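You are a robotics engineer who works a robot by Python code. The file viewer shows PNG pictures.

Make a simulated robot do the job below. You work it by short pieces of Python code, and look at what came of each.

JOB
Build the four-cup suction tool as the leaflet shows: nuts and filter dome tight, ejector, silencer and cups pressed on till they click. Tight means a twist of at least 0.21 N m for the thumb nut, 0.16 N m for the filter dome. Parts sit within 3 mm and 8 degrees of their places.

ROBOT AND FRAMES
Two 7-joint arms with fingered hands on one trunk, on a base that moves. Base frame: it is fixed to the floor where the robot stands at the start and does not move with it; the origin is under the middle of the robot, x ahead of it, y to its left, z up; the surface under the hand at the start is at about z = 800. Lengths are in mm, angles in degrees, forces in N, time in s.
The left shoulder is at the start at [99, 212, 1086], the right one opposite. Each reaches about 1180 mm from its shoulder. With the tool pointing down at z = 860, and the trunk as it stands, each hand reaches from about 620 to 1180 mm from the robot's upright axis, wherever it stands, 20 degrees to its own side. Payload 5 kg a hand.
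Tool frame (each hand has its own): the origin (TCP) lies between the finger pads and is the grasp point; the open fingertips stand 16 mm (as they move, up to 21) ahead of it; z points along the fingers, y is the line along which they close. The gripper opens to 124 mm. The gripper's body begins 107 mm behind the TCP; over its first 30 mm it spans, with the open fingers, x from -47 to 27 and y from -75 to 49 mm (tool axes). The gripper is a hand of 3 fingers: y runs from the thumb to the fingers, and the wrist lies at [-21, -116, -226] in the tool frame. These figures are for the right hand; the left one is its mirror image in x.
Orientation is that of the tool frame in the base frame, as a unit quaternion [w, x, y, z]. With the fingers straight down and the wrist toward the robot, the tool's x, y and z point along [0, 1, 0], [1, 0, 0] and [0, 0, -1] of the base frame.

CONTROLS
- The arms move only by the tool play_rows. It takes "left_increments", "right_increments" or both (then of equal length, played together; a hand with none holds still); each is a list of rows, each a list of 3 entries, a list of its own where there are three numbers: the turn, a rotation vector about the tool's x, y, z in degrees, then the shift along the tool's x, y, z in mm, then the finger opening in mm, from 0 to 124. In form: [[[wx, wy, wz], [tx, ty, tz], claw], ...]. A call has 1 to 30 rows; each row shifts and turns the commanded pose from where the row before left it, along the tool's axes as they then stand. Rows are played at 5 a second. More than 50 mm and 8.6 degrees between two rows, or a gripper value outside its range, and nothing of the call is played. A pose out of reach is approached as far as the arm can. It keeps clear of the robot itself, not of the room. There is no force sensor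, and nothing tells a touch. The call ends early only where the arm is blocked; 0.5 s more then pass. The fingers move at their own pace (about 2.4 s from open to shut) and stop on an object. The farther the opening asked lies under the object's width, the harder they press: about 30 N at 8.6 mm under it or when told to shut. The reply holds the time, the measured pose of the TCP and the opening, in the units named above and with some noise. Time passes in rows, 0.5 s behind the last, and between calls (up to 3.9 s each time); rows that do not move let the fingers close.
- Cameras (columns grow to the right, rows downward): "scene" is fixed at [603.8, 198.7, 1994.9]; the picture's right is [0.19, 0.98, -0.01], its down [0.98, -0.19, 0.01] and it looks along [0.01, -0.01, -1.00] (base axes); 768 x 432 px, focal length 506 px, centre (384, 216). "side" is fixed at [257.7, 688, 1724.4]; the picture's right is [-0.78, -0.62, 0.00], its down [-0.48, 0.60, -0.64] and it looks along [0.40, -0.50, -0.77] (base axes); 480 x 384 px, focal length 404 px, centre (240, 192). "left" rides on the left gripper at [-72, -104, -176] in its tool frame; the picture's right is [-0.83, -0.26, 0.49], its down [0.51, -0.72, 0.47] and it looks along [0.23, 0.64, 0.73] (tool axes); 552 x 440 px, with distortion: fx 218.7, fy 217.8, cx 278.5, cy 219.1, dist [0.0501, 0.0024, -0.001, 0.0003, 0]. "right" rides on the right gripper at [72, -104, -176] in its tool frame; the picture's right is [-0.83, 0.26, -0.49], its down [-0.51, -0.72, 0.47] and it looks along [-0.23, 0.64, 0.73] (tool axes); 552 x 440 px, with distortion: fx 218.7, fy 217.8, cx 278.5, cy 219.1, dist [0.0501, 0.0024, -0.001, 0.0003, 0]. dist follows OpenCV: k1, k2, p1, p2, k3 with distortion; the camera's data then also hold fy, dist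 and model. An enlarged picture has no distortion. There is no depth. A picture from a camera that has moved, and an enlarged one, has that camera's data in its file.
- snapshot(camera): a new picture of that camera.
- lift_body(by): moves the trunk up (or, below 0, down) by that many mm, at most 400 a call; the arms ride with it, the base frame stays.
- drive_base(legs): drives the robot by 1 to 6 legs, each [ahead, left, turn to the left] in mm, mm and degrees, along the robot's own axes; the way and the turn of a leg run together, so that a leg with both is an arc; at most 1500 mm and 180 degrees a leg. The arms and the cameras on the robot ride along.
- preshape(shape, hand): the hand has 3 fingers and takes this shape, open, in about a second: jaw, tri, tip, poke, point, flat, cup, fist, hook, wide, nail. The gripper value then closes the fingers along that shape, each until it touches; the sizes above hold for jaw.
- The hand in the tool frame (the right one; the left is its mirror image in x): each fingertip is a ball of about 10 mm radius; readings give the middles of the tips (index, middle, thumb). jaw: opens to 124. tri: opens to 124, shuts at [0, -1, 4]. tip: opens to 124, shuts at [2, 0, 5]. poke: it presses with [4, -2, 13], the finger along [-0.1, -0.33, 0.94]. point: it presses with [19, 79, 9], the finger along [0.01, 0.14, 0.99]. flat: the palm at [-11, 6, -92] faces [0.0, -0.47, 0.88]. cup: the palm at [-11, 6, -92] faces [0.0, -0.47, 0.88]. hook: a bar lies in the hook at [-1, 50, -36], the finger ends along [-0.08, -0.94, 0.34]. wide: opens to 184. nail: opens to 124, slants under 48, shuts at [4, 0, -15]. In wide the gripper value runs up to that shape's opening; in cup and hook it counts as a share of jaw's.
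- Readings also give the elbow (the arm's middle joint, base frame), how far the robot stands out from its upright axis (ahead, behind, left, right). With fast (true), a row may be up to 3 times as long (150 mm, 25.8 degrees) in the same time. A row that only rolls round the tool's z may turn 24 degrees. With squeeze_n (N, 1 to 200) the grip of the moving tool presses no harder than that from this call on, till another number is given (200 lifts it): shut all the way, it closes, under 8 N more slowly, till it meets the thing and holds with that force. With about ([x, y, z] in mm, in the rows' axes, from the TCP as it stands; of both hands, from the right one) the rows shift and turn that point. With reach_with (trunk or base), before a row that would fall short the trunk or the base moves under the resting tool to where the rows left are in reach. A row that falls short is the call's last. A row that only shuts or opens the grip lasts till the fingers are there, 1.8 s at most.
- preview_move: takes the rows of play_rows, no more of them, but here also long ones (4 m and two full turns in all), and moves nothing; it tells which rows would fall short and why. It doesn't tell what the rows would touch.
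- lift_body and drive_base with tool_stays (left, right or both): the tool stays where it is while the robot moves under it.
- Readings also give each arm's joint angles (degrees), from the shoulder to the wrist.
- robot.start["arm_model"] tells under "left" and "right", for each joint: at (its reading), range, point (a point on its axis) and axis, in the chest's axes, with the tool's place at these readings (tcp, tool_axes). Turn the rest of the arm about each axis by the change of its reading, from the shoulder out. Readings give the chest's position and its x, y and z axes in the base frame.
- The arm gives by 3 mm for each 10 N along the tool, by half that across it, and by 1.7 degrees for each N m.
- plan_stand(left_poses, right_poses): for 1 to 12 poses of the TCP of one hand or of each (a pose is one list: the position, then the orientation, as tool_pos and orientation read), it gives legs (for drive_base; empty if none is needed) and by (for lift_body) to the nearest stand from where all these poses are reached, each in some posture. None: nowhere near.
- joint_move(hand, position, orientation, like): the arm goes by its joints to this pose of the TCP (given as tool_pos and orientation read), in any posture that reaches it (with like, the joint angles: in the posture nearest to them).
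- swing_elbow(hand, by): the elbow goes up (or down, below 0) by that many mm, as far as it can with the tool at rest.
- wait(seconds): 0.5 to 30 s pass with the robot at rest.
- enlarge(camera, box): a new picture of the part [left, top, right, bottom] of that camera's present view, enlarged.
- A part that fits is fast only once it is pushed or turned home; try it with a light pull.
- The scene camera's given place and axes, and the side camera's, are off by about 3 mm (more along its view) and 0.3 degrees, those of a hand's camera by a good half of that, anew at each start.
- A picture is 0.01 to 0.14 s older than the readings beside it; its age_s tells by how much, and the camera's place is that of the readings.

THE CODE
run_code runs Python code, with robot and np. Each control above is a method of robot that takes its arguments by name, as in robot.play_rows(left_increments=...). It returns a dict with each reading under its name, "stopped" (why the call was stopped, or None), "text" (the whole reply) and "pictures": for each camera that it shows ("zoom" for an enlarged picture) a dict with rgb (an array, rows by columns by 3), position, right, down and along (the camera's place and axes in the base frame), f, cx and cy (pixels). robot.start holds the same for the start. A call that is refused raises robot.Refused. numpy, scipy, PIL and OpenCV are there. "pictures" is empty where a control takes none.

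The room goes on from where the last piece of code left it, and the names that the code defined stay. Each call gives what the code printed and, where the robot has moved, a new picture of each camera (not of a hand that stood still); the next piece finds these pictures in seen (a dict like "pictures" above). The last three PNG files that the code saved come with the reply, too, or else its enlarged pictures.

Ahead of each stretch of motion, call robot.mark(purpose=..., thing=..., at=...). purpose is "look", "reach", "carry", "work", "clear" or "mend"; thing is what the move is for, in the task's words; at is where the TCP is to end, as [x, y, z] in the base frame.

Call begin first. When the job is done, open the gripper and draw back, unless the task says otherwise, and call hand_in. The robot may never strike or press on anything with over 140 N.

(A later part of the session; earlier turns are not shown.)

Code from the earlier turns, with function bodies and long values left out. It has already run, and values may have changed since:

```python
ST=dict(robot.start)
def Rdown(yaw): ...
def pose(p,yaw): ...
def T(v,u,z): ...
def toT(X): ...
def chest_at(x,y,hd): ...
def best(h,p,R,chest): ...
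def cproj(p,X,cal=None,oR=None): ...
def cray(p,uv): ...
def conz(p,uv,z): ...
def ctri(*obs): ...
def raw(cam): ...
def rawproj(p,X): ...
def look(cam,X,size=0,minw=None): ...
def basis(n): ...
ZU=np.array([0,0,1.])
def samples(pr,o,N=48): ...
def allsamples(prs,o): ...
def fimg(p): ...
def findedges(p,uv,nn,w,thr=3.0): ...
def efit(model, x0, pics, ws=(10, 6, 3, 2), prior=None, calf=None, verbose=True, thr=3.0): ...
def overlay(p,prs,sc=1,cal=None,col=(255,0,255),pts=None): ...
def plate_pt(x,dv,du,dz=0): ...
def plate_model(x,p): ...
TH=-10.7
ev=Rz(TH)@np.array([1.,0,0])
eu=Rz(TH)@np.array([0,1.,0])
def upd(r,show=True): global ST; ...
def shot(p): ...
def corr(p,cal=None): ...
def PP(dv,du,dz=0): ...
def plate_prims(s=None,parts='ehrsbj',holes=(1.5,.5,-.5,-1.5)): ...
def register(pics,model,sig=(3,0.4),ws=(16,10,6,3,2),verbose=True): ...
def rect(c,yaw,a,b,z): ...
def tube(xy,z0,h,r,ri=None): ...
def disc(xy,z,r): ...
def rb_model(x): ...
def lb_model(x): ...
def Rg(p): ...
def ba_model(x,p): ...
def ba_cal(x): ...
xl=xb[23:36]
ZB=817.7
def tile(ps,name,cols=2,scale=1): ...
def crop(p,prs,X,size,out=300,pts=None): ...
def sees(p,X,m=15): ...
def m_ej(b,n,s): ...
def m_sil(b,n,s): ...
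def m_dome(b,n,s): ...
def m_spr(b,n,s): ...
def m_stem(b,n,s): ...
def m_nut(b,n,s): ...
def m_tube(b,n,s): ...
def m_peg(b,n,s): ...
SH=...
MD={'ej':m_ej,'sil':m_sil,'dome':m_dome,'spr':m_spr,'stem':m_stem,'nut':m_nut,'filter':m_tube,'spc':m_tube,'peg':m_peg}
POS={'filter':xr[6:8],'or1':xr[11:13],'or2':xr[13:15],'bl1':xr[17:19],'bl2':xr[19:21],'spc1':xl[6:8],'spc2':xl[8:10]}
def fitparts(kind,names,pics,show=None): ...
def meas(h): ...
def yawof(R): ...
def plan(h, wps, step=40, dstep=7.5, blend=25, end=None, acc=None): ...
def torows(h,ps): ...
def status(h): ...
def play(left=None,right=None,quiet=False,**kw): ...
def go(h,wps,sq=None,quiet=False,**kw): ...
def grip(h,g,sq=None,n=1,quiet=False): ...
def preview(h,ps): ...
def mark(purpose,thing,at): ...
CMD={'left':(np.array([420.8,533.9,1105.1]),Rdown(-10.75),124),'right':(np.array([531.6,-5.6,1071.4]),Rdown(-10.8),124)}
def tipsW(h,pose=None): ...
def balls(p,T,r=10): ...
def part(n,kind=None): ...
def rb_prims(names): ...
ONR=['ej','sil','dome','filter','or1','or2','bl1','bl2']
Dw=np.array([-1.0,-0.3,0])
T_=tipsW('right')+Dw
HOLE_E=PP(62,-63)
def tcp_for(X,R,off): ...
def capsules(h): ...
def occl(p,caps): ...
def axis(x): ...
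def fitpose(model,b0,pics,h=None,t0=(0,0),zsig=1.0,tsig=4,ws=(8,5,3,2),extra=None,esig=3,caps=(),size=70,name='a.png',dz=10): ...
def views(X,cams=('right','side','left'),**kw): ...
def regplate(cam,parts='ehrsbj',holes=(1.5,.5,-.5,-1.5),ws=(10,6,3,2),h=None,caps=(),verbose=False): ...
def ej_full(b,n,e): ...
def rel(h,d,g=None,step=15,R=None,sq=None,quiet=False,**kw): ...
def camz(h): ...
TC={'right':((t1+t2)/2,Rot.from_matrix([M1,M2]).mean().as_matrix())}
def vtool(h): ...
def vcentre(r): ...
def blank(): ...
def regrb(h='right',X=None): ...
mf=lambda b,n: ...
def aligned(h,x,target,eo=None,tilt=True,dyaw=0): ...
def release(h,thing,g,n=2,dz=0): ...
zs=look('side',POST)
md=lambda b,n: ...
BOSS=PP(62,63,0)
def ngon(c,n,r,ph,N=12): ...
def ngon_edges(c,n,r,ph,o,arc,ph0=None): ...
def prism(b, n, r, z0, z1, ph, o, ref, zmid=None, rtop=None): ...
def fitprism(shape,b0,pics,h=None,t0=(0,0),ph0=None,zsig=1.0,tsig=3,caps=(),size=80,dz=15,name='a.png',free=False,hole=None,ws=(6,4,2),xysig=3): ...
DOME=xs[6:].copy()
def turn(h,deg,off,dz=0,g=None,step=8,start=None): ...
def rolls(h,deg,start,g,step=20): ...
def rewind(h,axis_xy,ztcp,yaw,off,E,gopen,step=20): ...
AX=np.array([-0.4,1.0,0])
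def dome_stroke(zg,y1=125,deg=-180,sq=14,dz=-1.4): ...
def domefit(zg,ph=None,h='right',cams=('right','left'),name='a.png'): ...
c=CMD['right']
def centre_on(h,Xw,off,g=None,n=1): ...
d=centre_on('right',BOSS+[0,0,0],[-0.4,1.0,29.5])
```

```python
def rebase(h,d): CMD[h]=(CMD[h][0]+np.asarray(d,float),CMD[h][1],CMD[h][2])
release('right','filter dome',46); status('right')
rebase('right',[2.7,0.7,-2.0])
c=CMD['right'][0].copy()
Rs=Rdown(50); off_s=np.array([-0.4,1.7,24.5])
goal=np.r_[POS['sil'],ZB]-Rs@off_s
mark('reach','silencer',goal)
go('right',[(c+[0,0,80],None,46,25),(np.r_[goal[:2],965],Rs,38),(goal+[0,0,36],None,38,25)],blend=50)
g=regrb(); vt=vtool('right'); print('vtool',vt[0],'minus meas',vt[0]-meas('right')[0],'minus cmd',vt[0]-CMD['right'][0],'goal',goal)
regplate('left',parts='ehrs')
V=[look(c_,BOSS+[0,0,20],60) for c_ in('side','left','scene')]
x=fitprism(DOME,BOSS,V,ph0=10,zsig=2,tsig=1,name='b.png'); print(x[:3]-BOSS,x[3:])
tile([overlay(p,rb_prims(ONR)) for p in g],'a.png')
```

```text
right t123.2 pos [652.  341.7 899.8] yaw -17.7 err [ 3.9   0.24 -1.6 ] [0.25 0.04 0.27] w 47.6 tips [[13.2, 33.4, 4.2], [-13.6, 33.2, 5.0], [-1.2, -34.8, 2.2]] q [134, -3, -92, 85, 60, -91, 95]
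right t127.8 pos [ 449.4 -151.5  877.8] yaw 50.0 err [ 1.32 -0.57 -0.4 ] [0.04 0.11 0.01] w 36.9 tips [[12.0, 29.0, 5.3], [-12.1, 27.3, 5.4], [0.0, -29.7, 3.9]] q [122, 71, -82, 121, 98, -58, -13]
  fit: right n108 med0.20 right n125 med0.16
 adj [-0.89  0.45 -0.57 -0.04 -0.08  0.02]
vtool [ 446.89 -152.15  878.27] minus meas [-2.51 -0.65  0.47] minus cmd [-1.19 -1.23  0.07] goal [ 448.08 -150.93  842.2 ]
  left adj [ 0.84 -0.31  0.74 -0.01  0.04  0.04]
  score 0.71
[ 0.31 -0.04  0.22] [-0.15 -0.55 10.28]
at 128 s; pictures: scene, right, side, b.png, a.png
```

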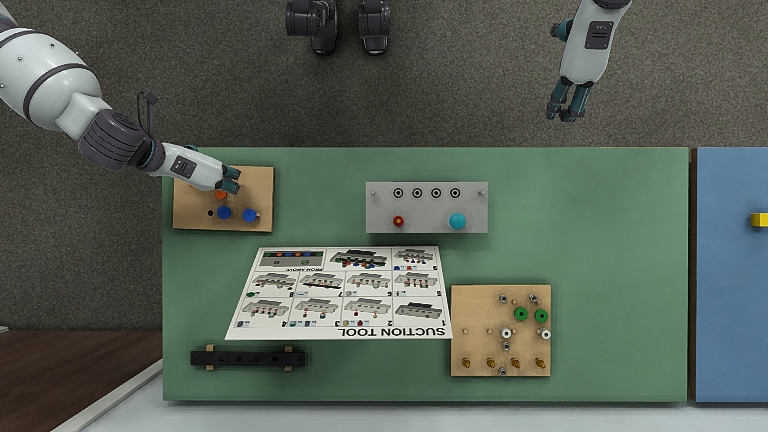

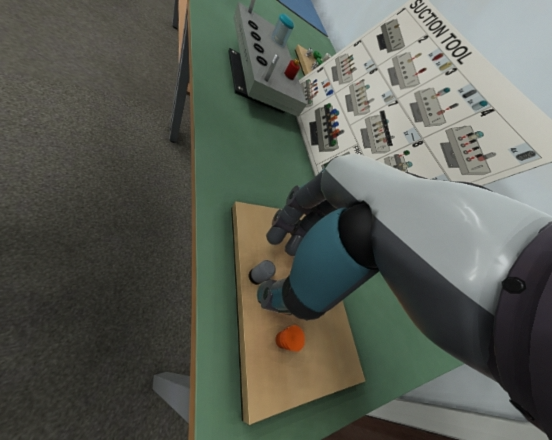

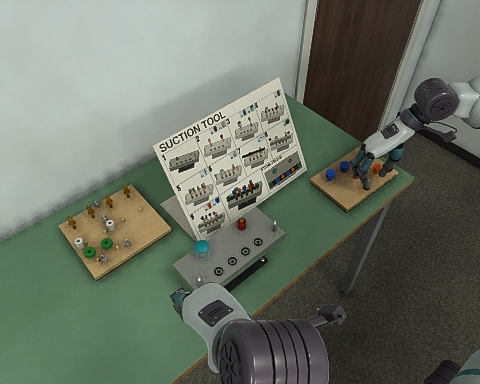

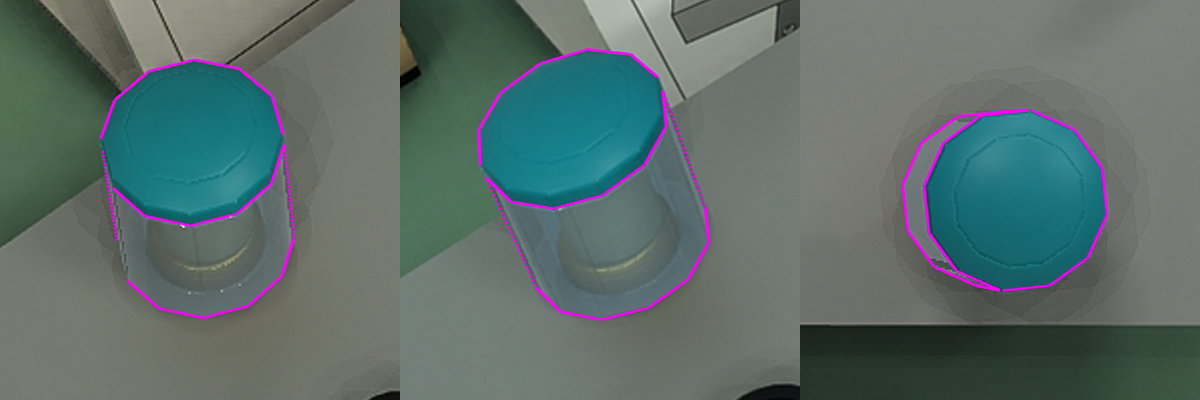

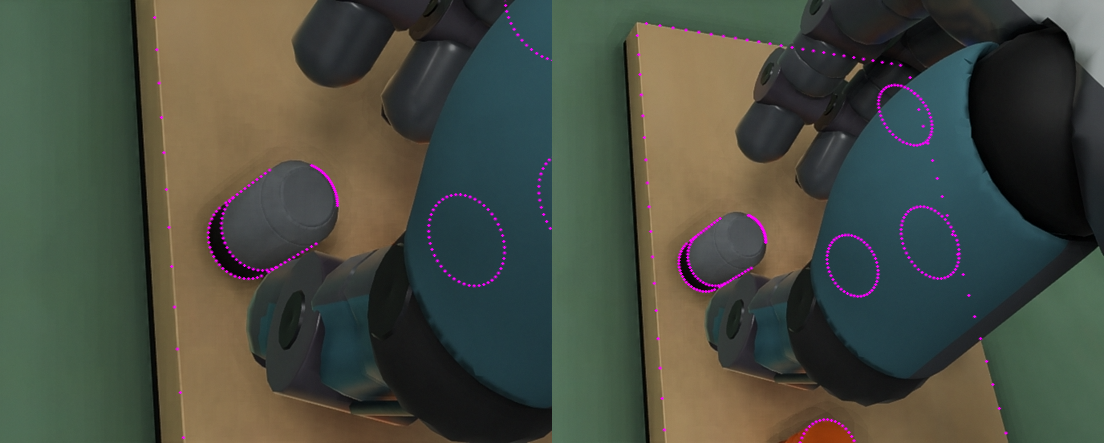

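```python
off_s=np.array([-0.4,1.2,24.5]); goal=np.r_[POS['sil'],ZB]-Rs@off_s
rebase('right',vt[0]-CMD['right'][0]); c=CMD['right'][0].copy()
go('right',[(np.r_[goal[:2],c[2]-12],None,30),(goal,None,30)],step=14,quiet=True)
grip('right',0,sq=25)
ONR.remove('sil'); EJ=HOLE_E+[0.05,0.2,23.3]
R_=Rdown(25); tp=EJ+[0,0,14]-R_@off_s
mark('carry','silencer',tp-[0,0,14])
c=CMD['right'][0].copy()
go('right',[(c+[0,0,15],None,None,12),(c+[0,0,130],None,None),(np.r_[tp[:2],975],R_,None),(tp,None,None,20)],blend=50)
b=EJ+[0,0,14]
V=views(b+[0,0,10],parts='ehrs',h='right')
ms=lambda b,n:m_sil(b,n,SH['sil'])
x=fitpose(ms,b,V,'right',ws=(14,8,5,3,2)); vt=vtool('right'); print(x,'b - seat',x[:3]-EJ,'off',vt[1].T@(x[:3]-vt[0]),'vt-cmd',vt[0]-CMD['right'][0])
```

```text
right t130.5 pos [ 451.4 -150.5  842.7] yaw 50.0 err [3.   0.04 0.5 ] [0.   0.   0.01] w 12.8 tips [[11.9, 16.0, 5.3], [-12.5, 13.6, 4.8], [1.4, -13.6, 3.4]] q [119, 70, -83, 121, 96, -55, -13]
right t134.3 pos [629.5 218.8 931.2] yaw 25.2 err [ 2.48  1.66 -0.6 ] [0.12 0.19 0.16] w 10.8 tips [[12.2, 16.2, 4.0], [-13.6, 13.3, 3.5], [-0.1, -12.5, 2.6]] q [132, 20, -88, 100, 69, -68, 50]
  right adj [-0.42  0.04  0.36  0.01 -0.02 -0.03]
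  left adj [ 0.91 -0.27  0.77 -0.    0.05  0.04]
  fit: right n54 med0.43 side n68 med0.87 left n74 med0.26
[630.84 219.36 907.83  -2.08   0.96] b - seat [ 2.57  2.08 14.53] off [ 0.1   2.25 23.82] vt-cmd [ 1.91  1.15 -0.15]
at 134 s; pictures: scene, right, side, a.png
```

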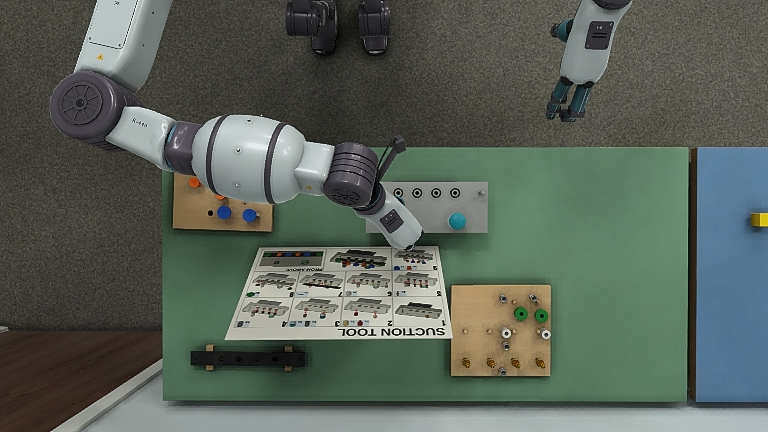

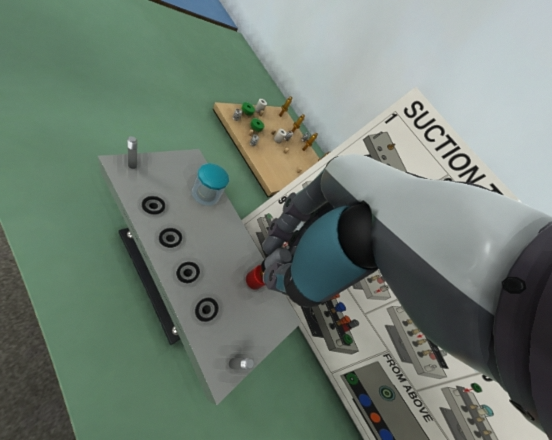

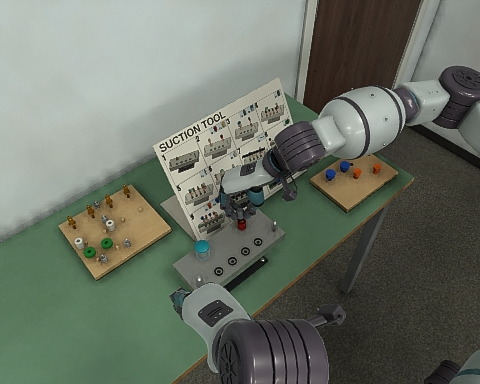

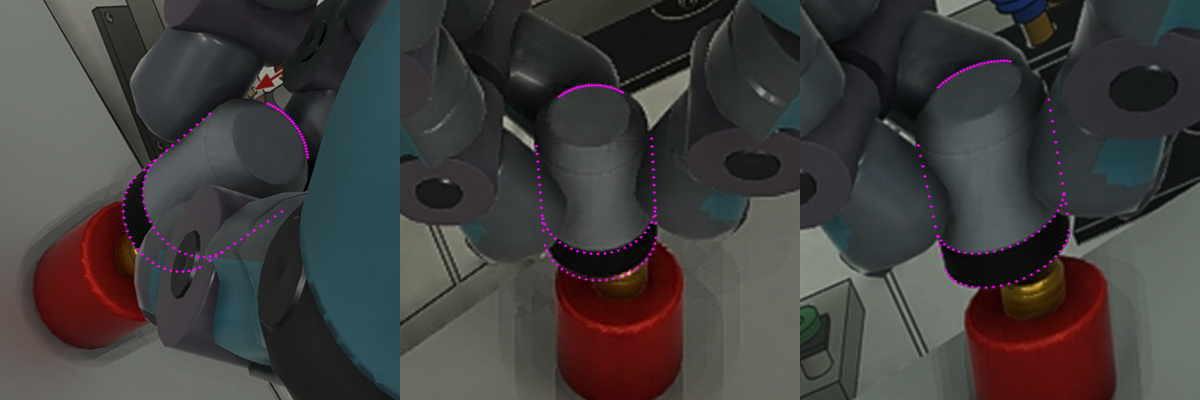

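```python
def ms2(b,n,e): return m_sil(b,n,SH['sil'])[:3]+[('c',b+n*e[0],n,e[1],'all')]
x=fitpose(ms2,x[:3],V,'right',t0=x[3:5],extra=[35.5,6.7],ws=(6,4,2),name='b.png'); print(x); SILT=x[5:].copy()
p1,R1=aligned('right',x,EJ+[0,0,8.5])
go('right',[(p1,R1,None,5)])
b=EJ+[0,0,8.5]
V=views(b+[0,0,10],parts='ehrs',h='right')
ms=lambda b,n:ms2(b,n,SILT)
x=fitpose(ms,b,V,'right',ws=(6,4,2)); vt=vtool('right'); print(x,'b - seat',x[:3]-EJ,'off',vt[1].T@(x[:3]-vt[0]),'vt-cmd',vt[0]-CMD['right'][0])
```

```text
fit: right n68 med0.33 side n90 med0.91 left n95 med0.24
[630.69 219.38 907.79  -2.04   2.34  33.78   6.93]
right t135.6 pos [625.5 214.3 926. ] yaw 25.1 err [1.87 0.1  0.34] [0.13 0.   0.17] w 10.8 tips [[12.2, 16.2, 4.0], [-13.6, 13.3, 3.5], [-0.1, -12.5, 2.6]] q [130, 22, -87, 103, 65, -66, 52]
  right adj [-1.42 -0.17  0.31  0.03  0.05  0.09]
  left adj [ 0.79 -0.22  0.83 -0.01  0.05  0.04]
  fit: right n71 med0.24 side n91 med0.24 left n97 med0.23
[628.19 216.81 902.35   0.19   0.44] b - seat [-0.08 -0.48  9.05] off [ 0.36  1.88 23.84] vt-cmd [2.11 0.56 0.39]
at 136 s; pictures: scene, right, side, b.png, a.png
```

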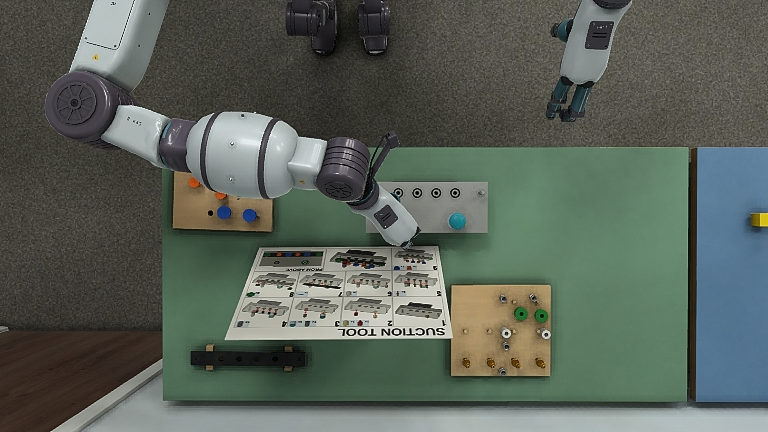

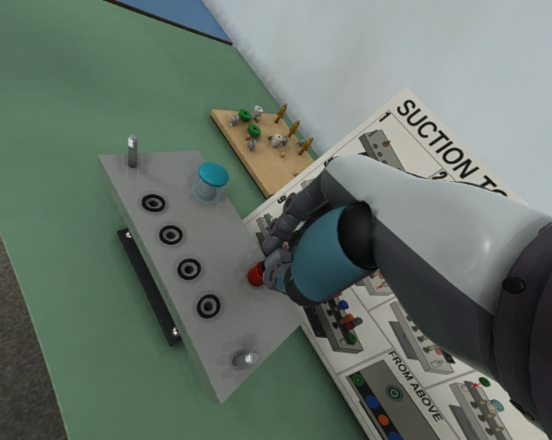

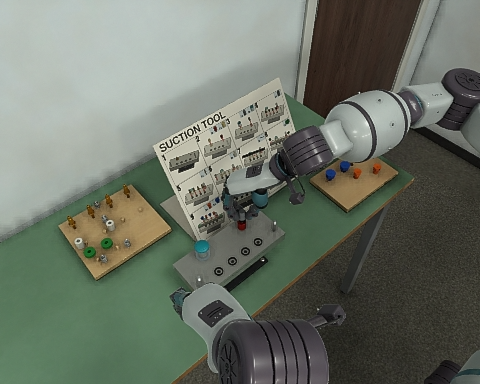

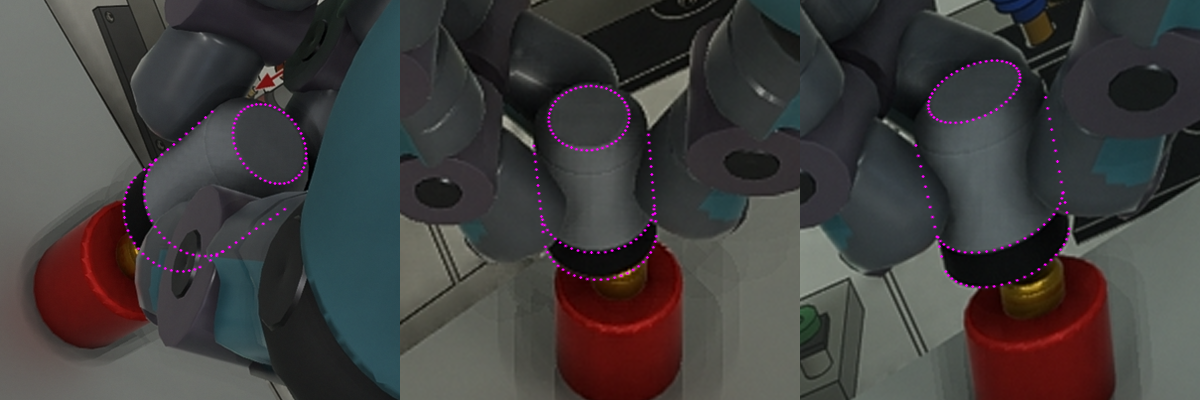

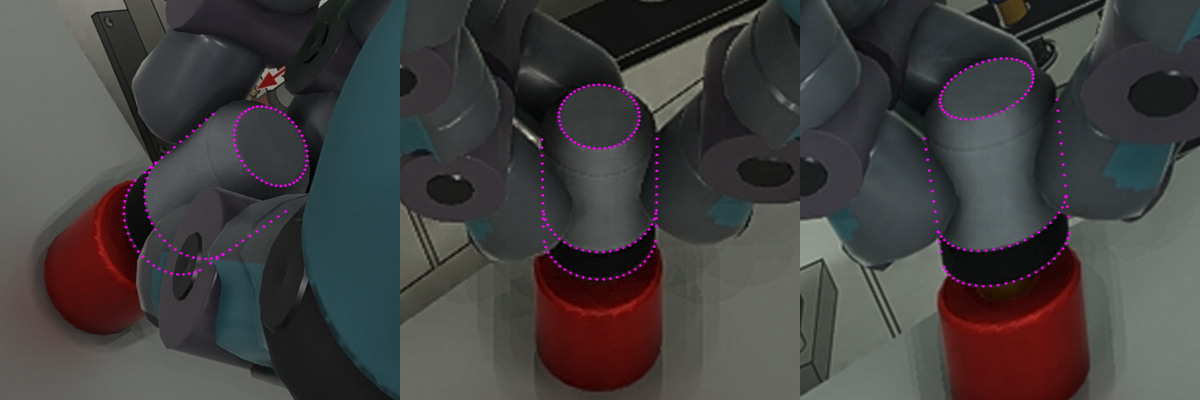

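```python
mark('work','silencer',CMD['right'][0]+[0,0,-9])
c=CMD['right'][0]+[0.08,0.4,0]
go('right',[(c-[0,0,1],None,None,3),(c-[0,0,18],None,None,3)],blend=0.5,sq=35)
b=EJ+[0,0,1.5]
V=views(b+[0,0,10],parts='ehrs',h='right')
x=fitpose(ms,b,V,'right',ws=(10,6,4,2),zsig=3); vt=vtool('right'); print(x,'b - seat',x[:3]-EJ,'off',vt[1].T@(x[:3]-vt[0]),'vt-cmd',vt[0]-CMD['right'][0])
```

```text
right t136.9 pos [625.5 215.4 917.4] yaw 25.0 err [1.79 0.8  9.74] [ 0.24 -0.47  0.  ] w 10.1 tips [[12.3, 14.5, 3.5], [-12.5, 13.0, 3.9], [-0.1, -12.5, 2.6]] q [130, 22, -88, 104, 64, -64, 53]
  right adj [-0.97 -0.96 -0.24  0.06 -0.02  0.04]
  left adj [ 1.1   0.25  0.5  -0.01  0.09  0.04]
  fit: right n71 med0.23 side n86 med0.26 left n93 med0.18
[627.9  217.36 894.23  -0.06   0.18] b - seat [-0.37  0.08  0.93] off [ 0.67  1.88 23.47] vt-cmd [1.65 0.41 9.87]
at 137 s; pictures: scene, right, side, a.png
```

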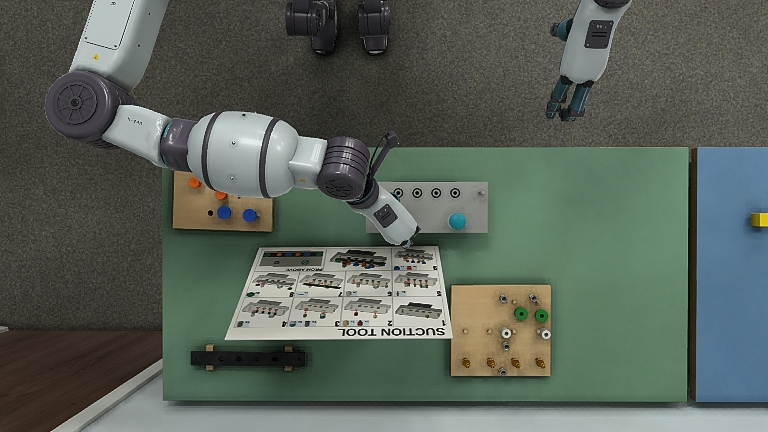

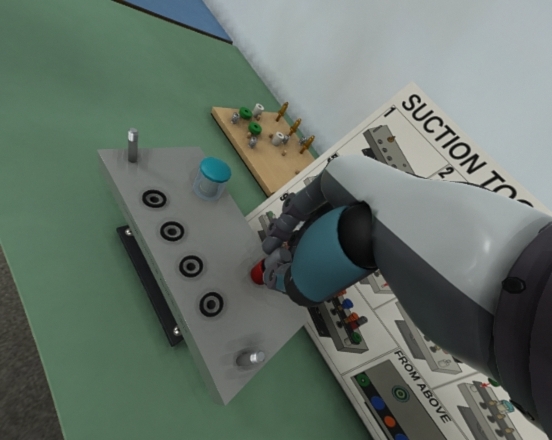

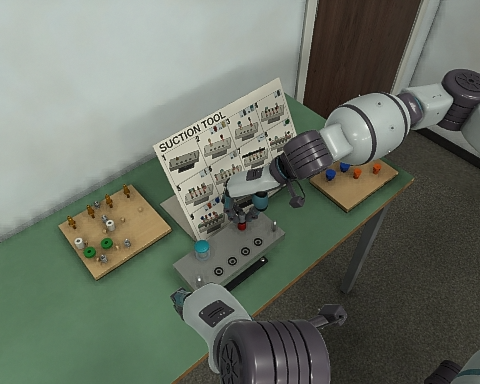

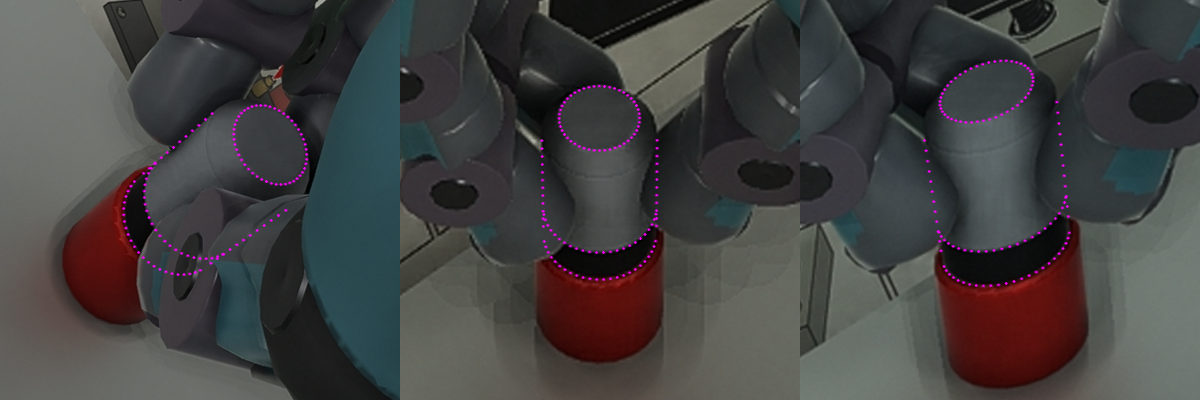

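```python
rel('right',[0,0,12],step=6)
b=EJ+[0,0,1.0]
V=views(b+[0,0,10],parts='ehrs',h='right')
x=fitpose(ms,b,V,'right',ws=(10,6,4,2),zsig=3); vt=vtool('right'); print(x,'b - seat',x[:3]-EJ,'off',vt[1].T@(x[:3]-vt[0]),'vt-cmd',vt[0]-CMD['right'][0])
for k in ('spr1','spr2','spr3','spr4','spc1','spc2','nut1','nut2'):
    a=toT(np.r_[POS[k],0])[:2]
    print(k,a,[(n,round(float(np.linalg.norm(toT(np.r_[POS[n],0])[:2]-a)),1),int(np.degrees(np.arctan2(*(toT(np.r_[POS[n],0])[:2]-a)[::-1])))) for n in POS if n!=k and np.linalg.norm(POS[n]-POS[k])<70])
```

```text
right t137.7 pos [626.  215.6 918.9] yaw 25.0 err [ 2.29  1.   -0.76] [0.1  0.16 0.01] w 10.1 tips [[12.3, 14.5, 3.5], [-12.5, 13.0, 3.9], [-0.1, -12.5, 2.6]] q [130, 22, -88, 104, 64, -65, 52]
  right adj [-1.44  0.05  1.92  0.08  0.01  0.07]
  left adj [ 0.73 -0.02  0.25  0.    0.05  0.03]
  fit: right n66 med0.55 side n88 med0.23 left n92 med0.32
[627.59 217.25 894.31  -0.05   0.55] b - seat [-0.69 -0.03  1.01] off [ 0.79  1.88 24.04] vt-cmd [ 1.56  0.27 -1.46]
spr1 [754.84 641.53] [('nut1', 44.6, 24), ('nut2', 45.7, -37), ('spr2', 69.2, -88), ('peg1', 44.8, -77), ('peg2', 15.8, 51)]
spr2 [756.27 572.37] [('nut2', 53.8, 49), ('spr1', 69.2, 91), ('peg1', 26.9, 71)]
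spr3 [865.56 578.55] [('spc2', 31.8, -177), ('stem2', 40.2, 28), ('stem3', 51.0, -46), ('spr4', 60.2, -7), ('peg4', 49.4, -131), ('peg5', 38.2, 149)]
spr4 [925.25 570.84] [('stem2', 36.3, 132), ('stem3', 37.9, -129), ('spr3', 60.2, 172)]
spc1 [836.07 667.28] [('stem1', 66.1, -11), ('nut1', 41.3, -170), ('peg5', 69.5, -92), ('peg6', 14.0, -104)]
spc2 [833.82 577.03] [('nut2', 56.3, 139), ('spr3', 31.8, 2), ('peg4', 35.2, -92), ('peg5', 20.9, 93)]
nut1 [795.36 660.23] [('spc1', 41.3, 9), ('nut2', 46.9, -95), ('spr1', 44.6, -155), ('peg1', 69.5, -116), ('peg2', 31.3, -168), ('peg6', 37.8, -9)]
nut2 [790.99 613.51] [('spc2', 56.3, -40), ('nut1', 46.9, 84), ('spr1', 45.7, 142), ('spr2', 53.8, -130), ('peg1', 30.5, -149), ('peg2', 48.1, 123), ('peg5', 44.4, -20), ('peg6', 57.9, 44)]
at 138 s; pictures: scene, side, a.png
```

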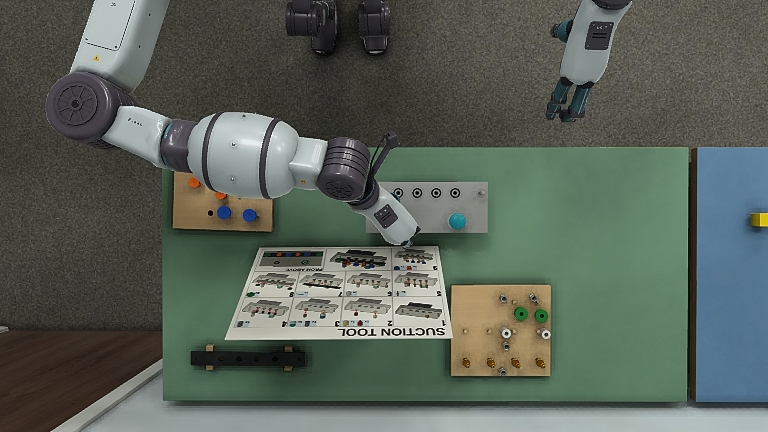

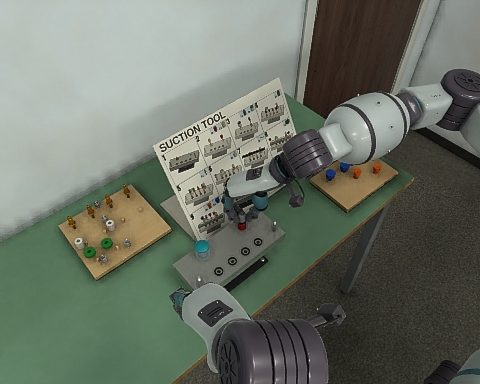

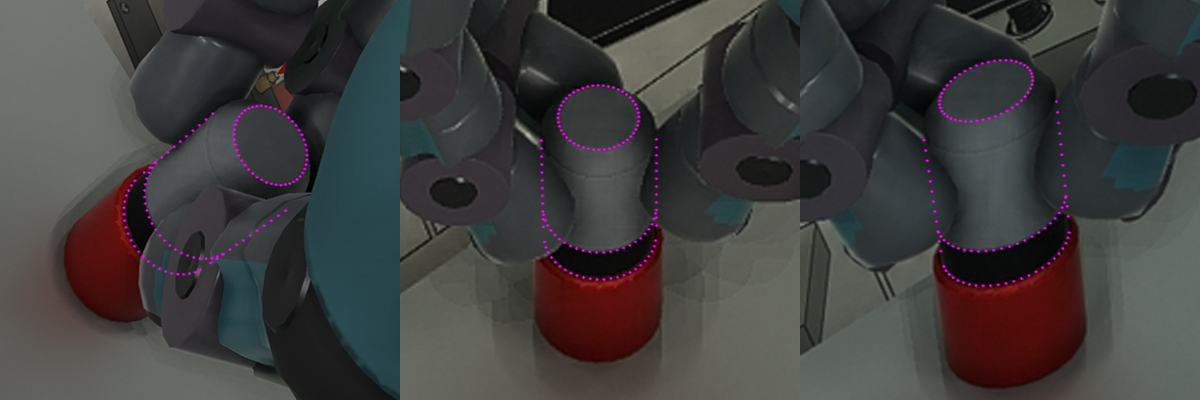

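```python
def B(b): return Rdown(b+TH)
def standT(dv,du):
    p=np.array([-136.1,189.9,0])+dv*ev+du*eu; return chest_at(p[0],p[1],-10.9)
jl=[('spr1',T(755,641,836),-14),('spr2',T(756,572,836),-25),('spr3',T(866,579,836),-82),('spr4',T(925,571,836),0),('stem1',T(901,654,858),-30),('stem4',T(901,486,858),-40),
('h1',PP(0,63,18),-45),('h4',PP(0,-63,18),-45),('h4hi',PP(0,-63,100),-45),('h4',PP(0,-63,18),-55),('sL',PP(0,118,45),-130),('sL',PP(0,118,45),30),('sR',PP(0,-118,45),-130),('sR',PP(0,-118,45),30)]
jr=[('w',T(418,151,874),80),('w2',T(440,120,890),85),('w3',T(400,100,900),70)]
for st in [(70,0),(100,0),(70,80),(100,100),(60,150)]:
    ch=standT(*st); o=[]
    for h,js in (('left',jl),('right',jr)):
        for n,p,b_ in js:
            r_=best(h,p,B(b_),ch); o.append('%s:%s'%(n,'%d'%r_[0] if r_ else '-'))
    print(st,' '.join(o))
g=regplate('left',parts='ehrs'); o,Rc=corr(g[0]); p_,R_m=meas('left')
TC['left']=(Rc@(p_+Dw-o),Rc@R_m); print(TC); blank()
```

```text
(70, 0) spr1:51 spr2:49 spr3:- spr4:49 stem1:39 stem4:43 h1:18 h4:13 h4hi:15 h4:16 sL:5 sL:8 sR:14 sR:2 w:10 w2:14 w3:4
(100, 0) spr1:52 spr2:50 spr3:20 spr4:48 stem1:44 stem4:43 h1:14 h4:9 h4hi:11 h4:12 sL:6 sL:4 sR:16 sR:2 w:6 w2:9 w3:-
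(70, 80) spr1:49 spr2:48 spr3:23 spr4:47 stem1:45 stem4:44 h1:14 h4:13 h4hi:14 h4:15 sL:8 sL:2 sR:17 sR:1 w:9 w2:13 w3:4
(100, 100) spr1:45 spr2:44 spr3:25 spr4:44 stem1:45 stem4:44 h1:9 h4:9 h4hi:11 h4:11 sL:11 sL:1 sR:19 sR:1 w:4 w2:9 w3:-
(60, 150) spr1:46 spr2:46 spr3:26 spr4:46 stem1:46 stem4:45 h1:14 h4:15 h4hi:17 h4:18 sL:11 sL:1 sR:19 sR:2 w:11 w2:16 w3:7
  left adj [ 0.75 -0.01  0.31  0.    0.05  0.03]
{'right': (array([  1.56,  42.65, 216.8 ]), array([[-0.83,  0.26, -0.5 ],
       [-0.51, -0.72,  0.47],
       [-0.24,  0.64,  0.73]])), 'left': (array([ -0.88,  45.04, 209.56]), array([[-0.83, -0.26,  0.49],
       [ 0.51, -0.72,  0.47],
       [ 0.23,  0.64,  0.73]]))}
at 138 s; pictures: a.png
```

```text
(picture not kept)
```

```python
rebase('right',[1.8,0.4,0.4])
release('right','silencer',32,dz=-1.8)
c=CMD['right'][0].copy(); w=T(380,-10,895)
mark('clear','silencer',w)
ps=plan('right',[(c+[0,0,60],None,32,25),(T(470,150,975),B(60),32),(w,B(85),32)],blend=60); preview('right',ps)
play(right=ps)
mark('reach','spring',T(756,572,836))
before={h:meas(h) for h in CMD}
r=upd(robot.drive_base(legs=[[60,130,0]]))
for h in CMD:
    p_,R_m=meas(h); CMD[h]=(p_+Dw,Rdown(yawof(R_m)),CMD[h][2]); status(h)
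print(ST['robot x, y, heading'])
g=regplate('right',parts='ehrs',verbose=True); g2=regplate('left',parts='ehrs',verbose=True)
tile([overlay(p,plate_prims(parts='ehrs')) for p in g+g2],'a.png')
```

```text
every row is in reach
right fingertips at the last pose, as now bent (base frame): [[363.0, -59.0, 890.0], [389.0, -69.0, 891.0], [368.0, -95.0, 892.0]]
right t142.0 pos [372.2 -81.9 894.2] yaw 74.4 err [ 0.66 -1.52 -0.8 ] [-0.03 -0.23  0.07] w 31.3 tips [[12.5, 25.6, 5.2], [-12.5, 25.8, 3.8], [-0.3, -27.1, 3.7]] q [120, 69, -78, 128, 109, -63, -29]
left t144.0 pos [ 502.7  647.1 1106. ] yaw -10.9 err [1.  0.3 0. ] [ 0.07 -0.09  0.  ] w 123.9 tips [[-8.4, 71.2, 3.7], [16.4, 72.5, 4.9], [0.3, -72.1, 2.2]] q [36, 81, 47, 132, 91, -102, 36]
right t144.0 pos [454.6  33.8 894.6] yaw 74.3 err [1.  0.3 0. ] [-0.02 -0.11 -0.  ] w 31.3 tips [[12.5, 25.6, 5.2], [-12.5, 25.8, 3.8], [-0.3, -27.1, 3.7]] q [120, 69, -78, 128, 109, -63, -29]
[-54.8, 304.1, -10.5]
  fit: right n216 med0.23 right n414 med0.19
  right adj [-0.91 -0.14  0.4  -0.02 -0.07  0.01]
  fit: left n391 med0.12 left n356 med0.14
  left adj [ 1.01 -0.05  0.35  0.02  0.1   0.03]
at 144 s; pictures: scene, right, left, side, a.png
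```

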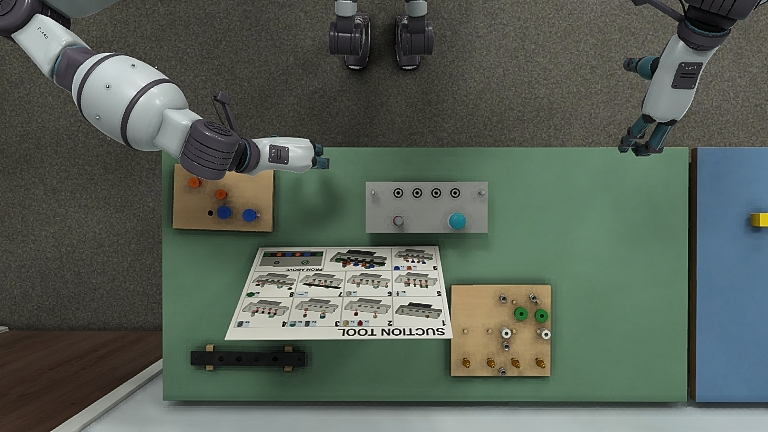

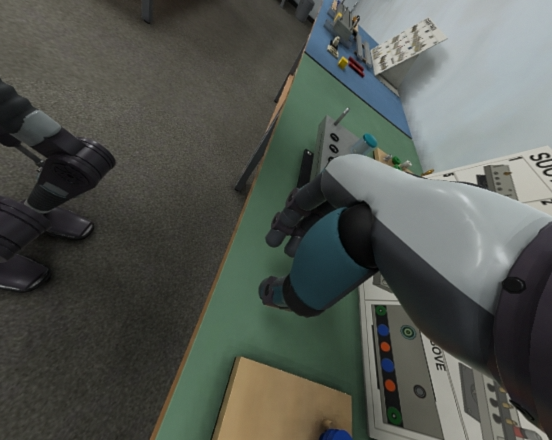

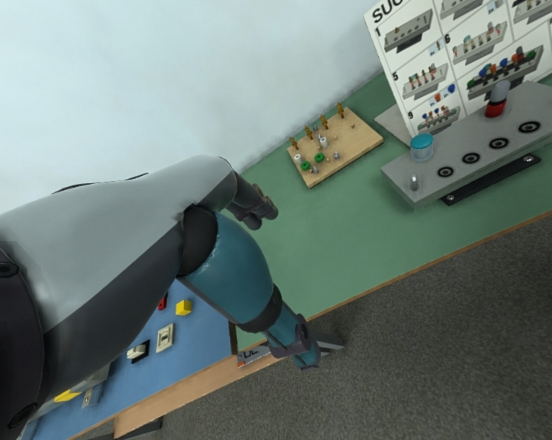

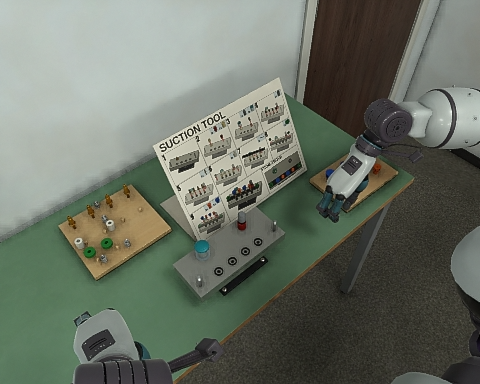

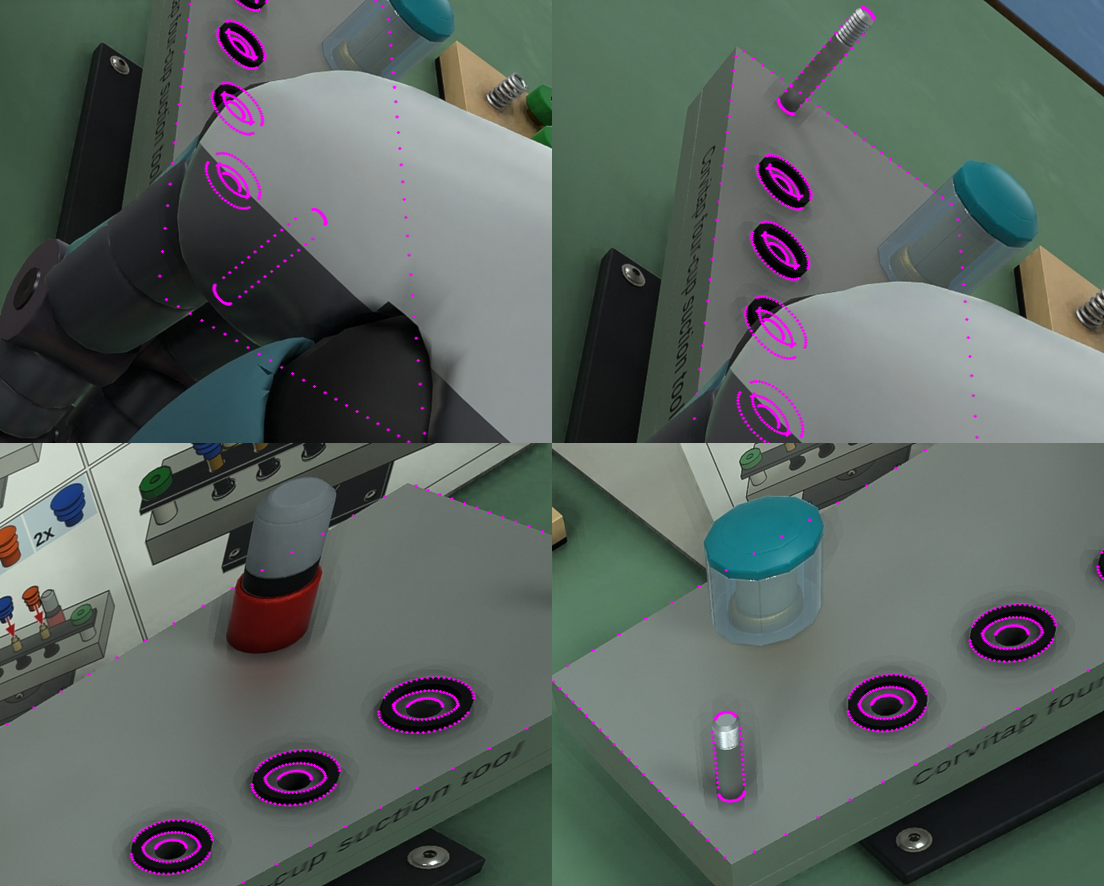

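```python
r=upd(robot.preshape(shape='tip',hand='left')); status('left')
Rs=B(-25); goal=np.r_[POS['spr2'],ZB+19]-Rs@np.array([-2.0,0,0])
mark('reach','spring',goal)
pl=plan('left',[(goal+[-40,25,110],Rs,30),(goal+[0,0,30],None,30,25)],blend=60); preview('left',pl)
pr=plan('right',[(T(466,140,895),B(58),32)],step=15,dstep=4); preview('right',pr)
play(left=pl,right=pr)
ONL=['spr1','spr2','spr3','spr4','stem1','stem2','stem3','stem4','spc1','spc2','nut1','nut2']+['peg%d'%i for i in range(1,7)]
def lb_prims(names):
    prs=rect(xl[0:2],xl[2],xl[3],xl[4],ZB)
    for n in names:
        if n[:3]=='nut': prs+=part(n)[2:]
        elif n[:3]!='spr': prs+=part(n)
    return prs
def reglb(h='left'):
    g=[look(h,meas(h)[0]-[0,0,40],130),look(h,T(840,570,825),260)]
    for p in g: p['mask']=occl(p,capsules(h))
    print(' adj',register(g,lb_prims(ONL),ws=(10,6,3,2),sig=(1.5,.2))); return g
g=reglb(); vt=vtool('left'); print('vtool',vt[0],'minus meas',vt[0]-meas('left')[0],'minus cmd',vt[0]-CMD['left'][0],'goal',goal)
T_=tipsW('left',vt); zs=look('side',vt[0]-[0,0,15]); zr=look('right',PP(0,0,10),200)
tile([overlay(g[0],lb_prims(ONL)+part('spr2'),pts=T_),overlay(g[1],lb_prims(ONL)),overlay(zs,part('spr2'),pts=T_),zr],'a.png',scale=1.3)
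```

```text
left t144.9 pos [ 502.6  650.  1104.6] yaw -10.7 err [ 0.9  3.2 -1.4] [ 0.07 -0.09  0.16] w 116.2 tips [[-0.1, 71.6, 3.5], [13.3, -2.8, -54.6], [0.3, -72.1, 2.2]] q [36, 81, 47, 132, 91, -102, 36]
every row is in reach
left fingertips at the last pose, as now bent (base frame): [[909.0, 384.0, 863.0], [856.0, 439.0, 922.0], [793.0, 468.0, 864.0]]
every row is in reach
right fingertips at the last pose, as now bent (base frame): [[494.0, 78.0, 891.0], [512.0, 62.0, 892.0], [467.0, 31.0, 892.0]]
left t149.5 pos [852.2 426.8 866.7] yaw -35.6 err [1.65 3.18 0.  ] [0.   0.   0.11] w 29.9 tips [[-2.6, 24.4, 5.1], [11.7, -4.3, -55.9], [0.0, -26.0, 3.0]] q [-21, 133, 41, 93, 104, -31, 13]
right t149.5 pos [485.7  50.9 895.8] yaw 47.3 err [ 1.81 -0.15  0.8 ] [ 0.    0.   -0.01] w 31.3 tips [[12.5, 25.6, 5.2], [-12.5, 25.8, 3.8], [-0.3, -27.1, 3.7]] q [123, 68, -81, 132, 88, -59, 8]
Traceback (most recent call last):
  File "code55", line 19, in <module>
    g=reglb(); vt=vtool('left'); print('vtool',vt[0],'minus meas',vt[0]-meas('left')[0],'minus cmd',vt[0]-CMD['left'][0],'goal',goal)
  File "code55", line 18, in reglb
    print(' adj',register(g,lb_prims(ONL),ws=(10,6,3,2),sig=(1.5,.2))); return g
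                            ~~~~~~~~^^^^^
  File "code55", line 13, in lb_prims
    elif n[:3]!='spr': prs+=part(n)
                            ~~~~^^^
  File "code17", line 7, in part
    kind=kind or n.rstrip('1234'); return MD[kind](np.r_[POS[n],ZB],ZU,SH[kind])
                                          ~~^^^^^^
KeyError: 'peg5'
at 150 s; pictures: scene, right, left, side, 502_zoom.png, 503_zoom.png
```

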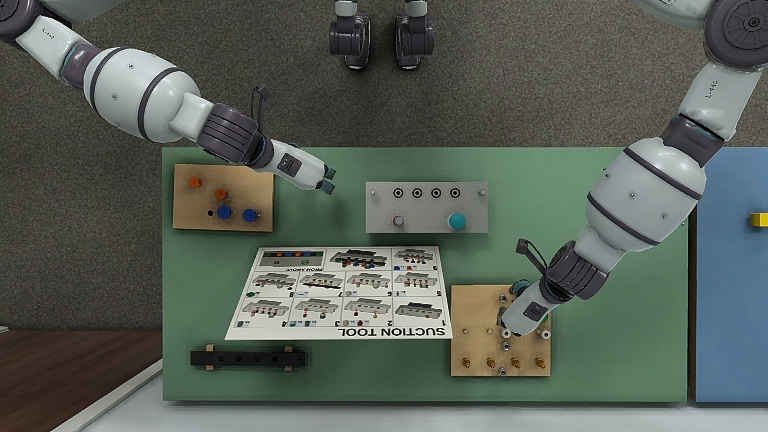

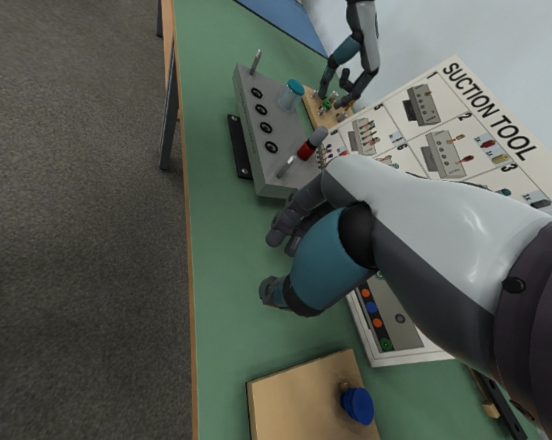

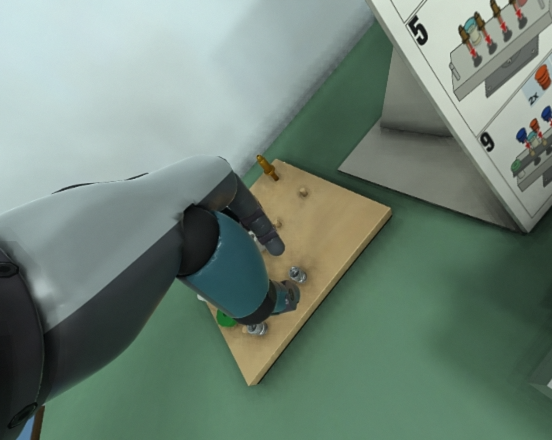

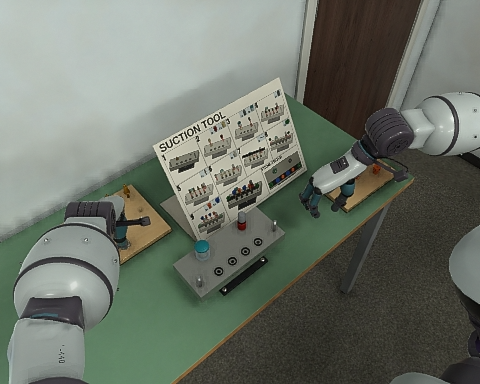

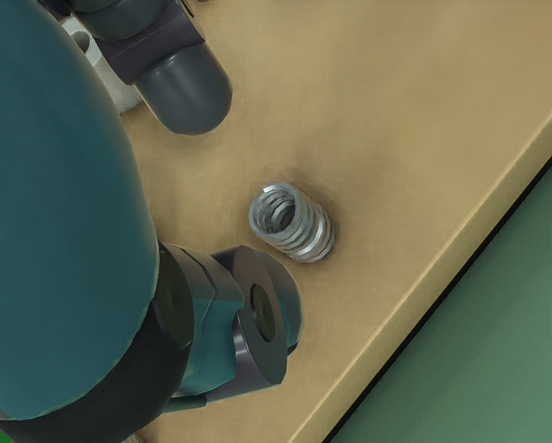

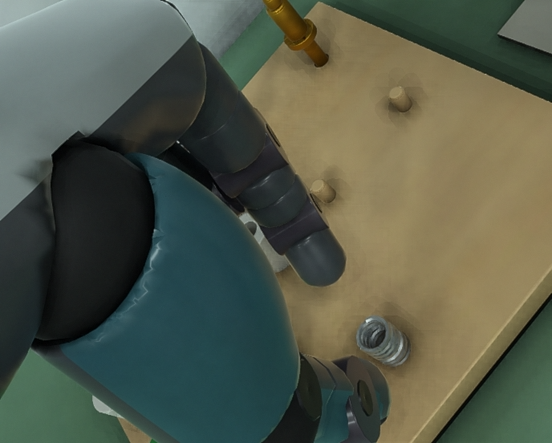

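```python
def part(n,kind=None): 
    kind=kind or n.rstrip('123456'); return MD[kind](np.r_[POS[n],ZB],ZU,SH[kind])
def capsules(h):
    p,R=meas(h); p=p+Dw; t=np.array(ST[h+'_fingertips'],float); out=[]
    for i in range(3):
        s=1 if i<2 else -1; a=t[i]; k1=a+[0,s*14,-14]; k2=k1+[0,s*8,-30]
        out+=[(a,k1,9.3),(k1,k2,10.5)] if a[2]>-20 else [(a,a+[0,40,0],11)]
    out.append((t[2]+[0,-24,-50],t[2]+[0,-30,-95],19)); out.append((np.array([0,45,-80.]),np.array([0,-40,-140.]),28))
    return [(R@a+p,R@b+p,r) for a,b,r in out]
g=reglb(); vt=vtool('left'); print('vtool',vt[0],'minus meas',vt[0]-meas('left')[0],'minus cmd',vt[0]-CMD['left'][0],'goal',goal)
T_=tipsW('left',vt); regplate('right',parts='ehrs'); zr=look('right',vt[0]+[0,0,15]); zs=look('scene',vt[0]); zt=look('left',vt[0]-[0,0,12],70)
tile([overlay(zt,lb_prims(ONL)+part('spr2')+balls(zt,T_[[0,2]],9),pts=T_),overlay(g[1],lb_prims(ONL)),overlay(zr,part('spr2')+part('spc1')+balls(zr,T_,9),pts=T_),crop(zs,part('spr2'),vt[0],120,440,pts=T_)],'a.png',scale=1.5)
```

```text
fit: left n54 med0.38 left n349 med0.21
 adj [ 0.95 -1.74 -0.82  0.11  0.06 -0.01]
vtool [850.1  426.14 867.05] minus meas [-2.1  -0.66  0.35] minus cmd [-0.45  2.51  0.35] goal [850.55 423.62 836.7 ]
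  right adj [-0.3  -0.36  1.05 -0.02 -0.03 -0.01]
at 150 s; pictures: a.png
```

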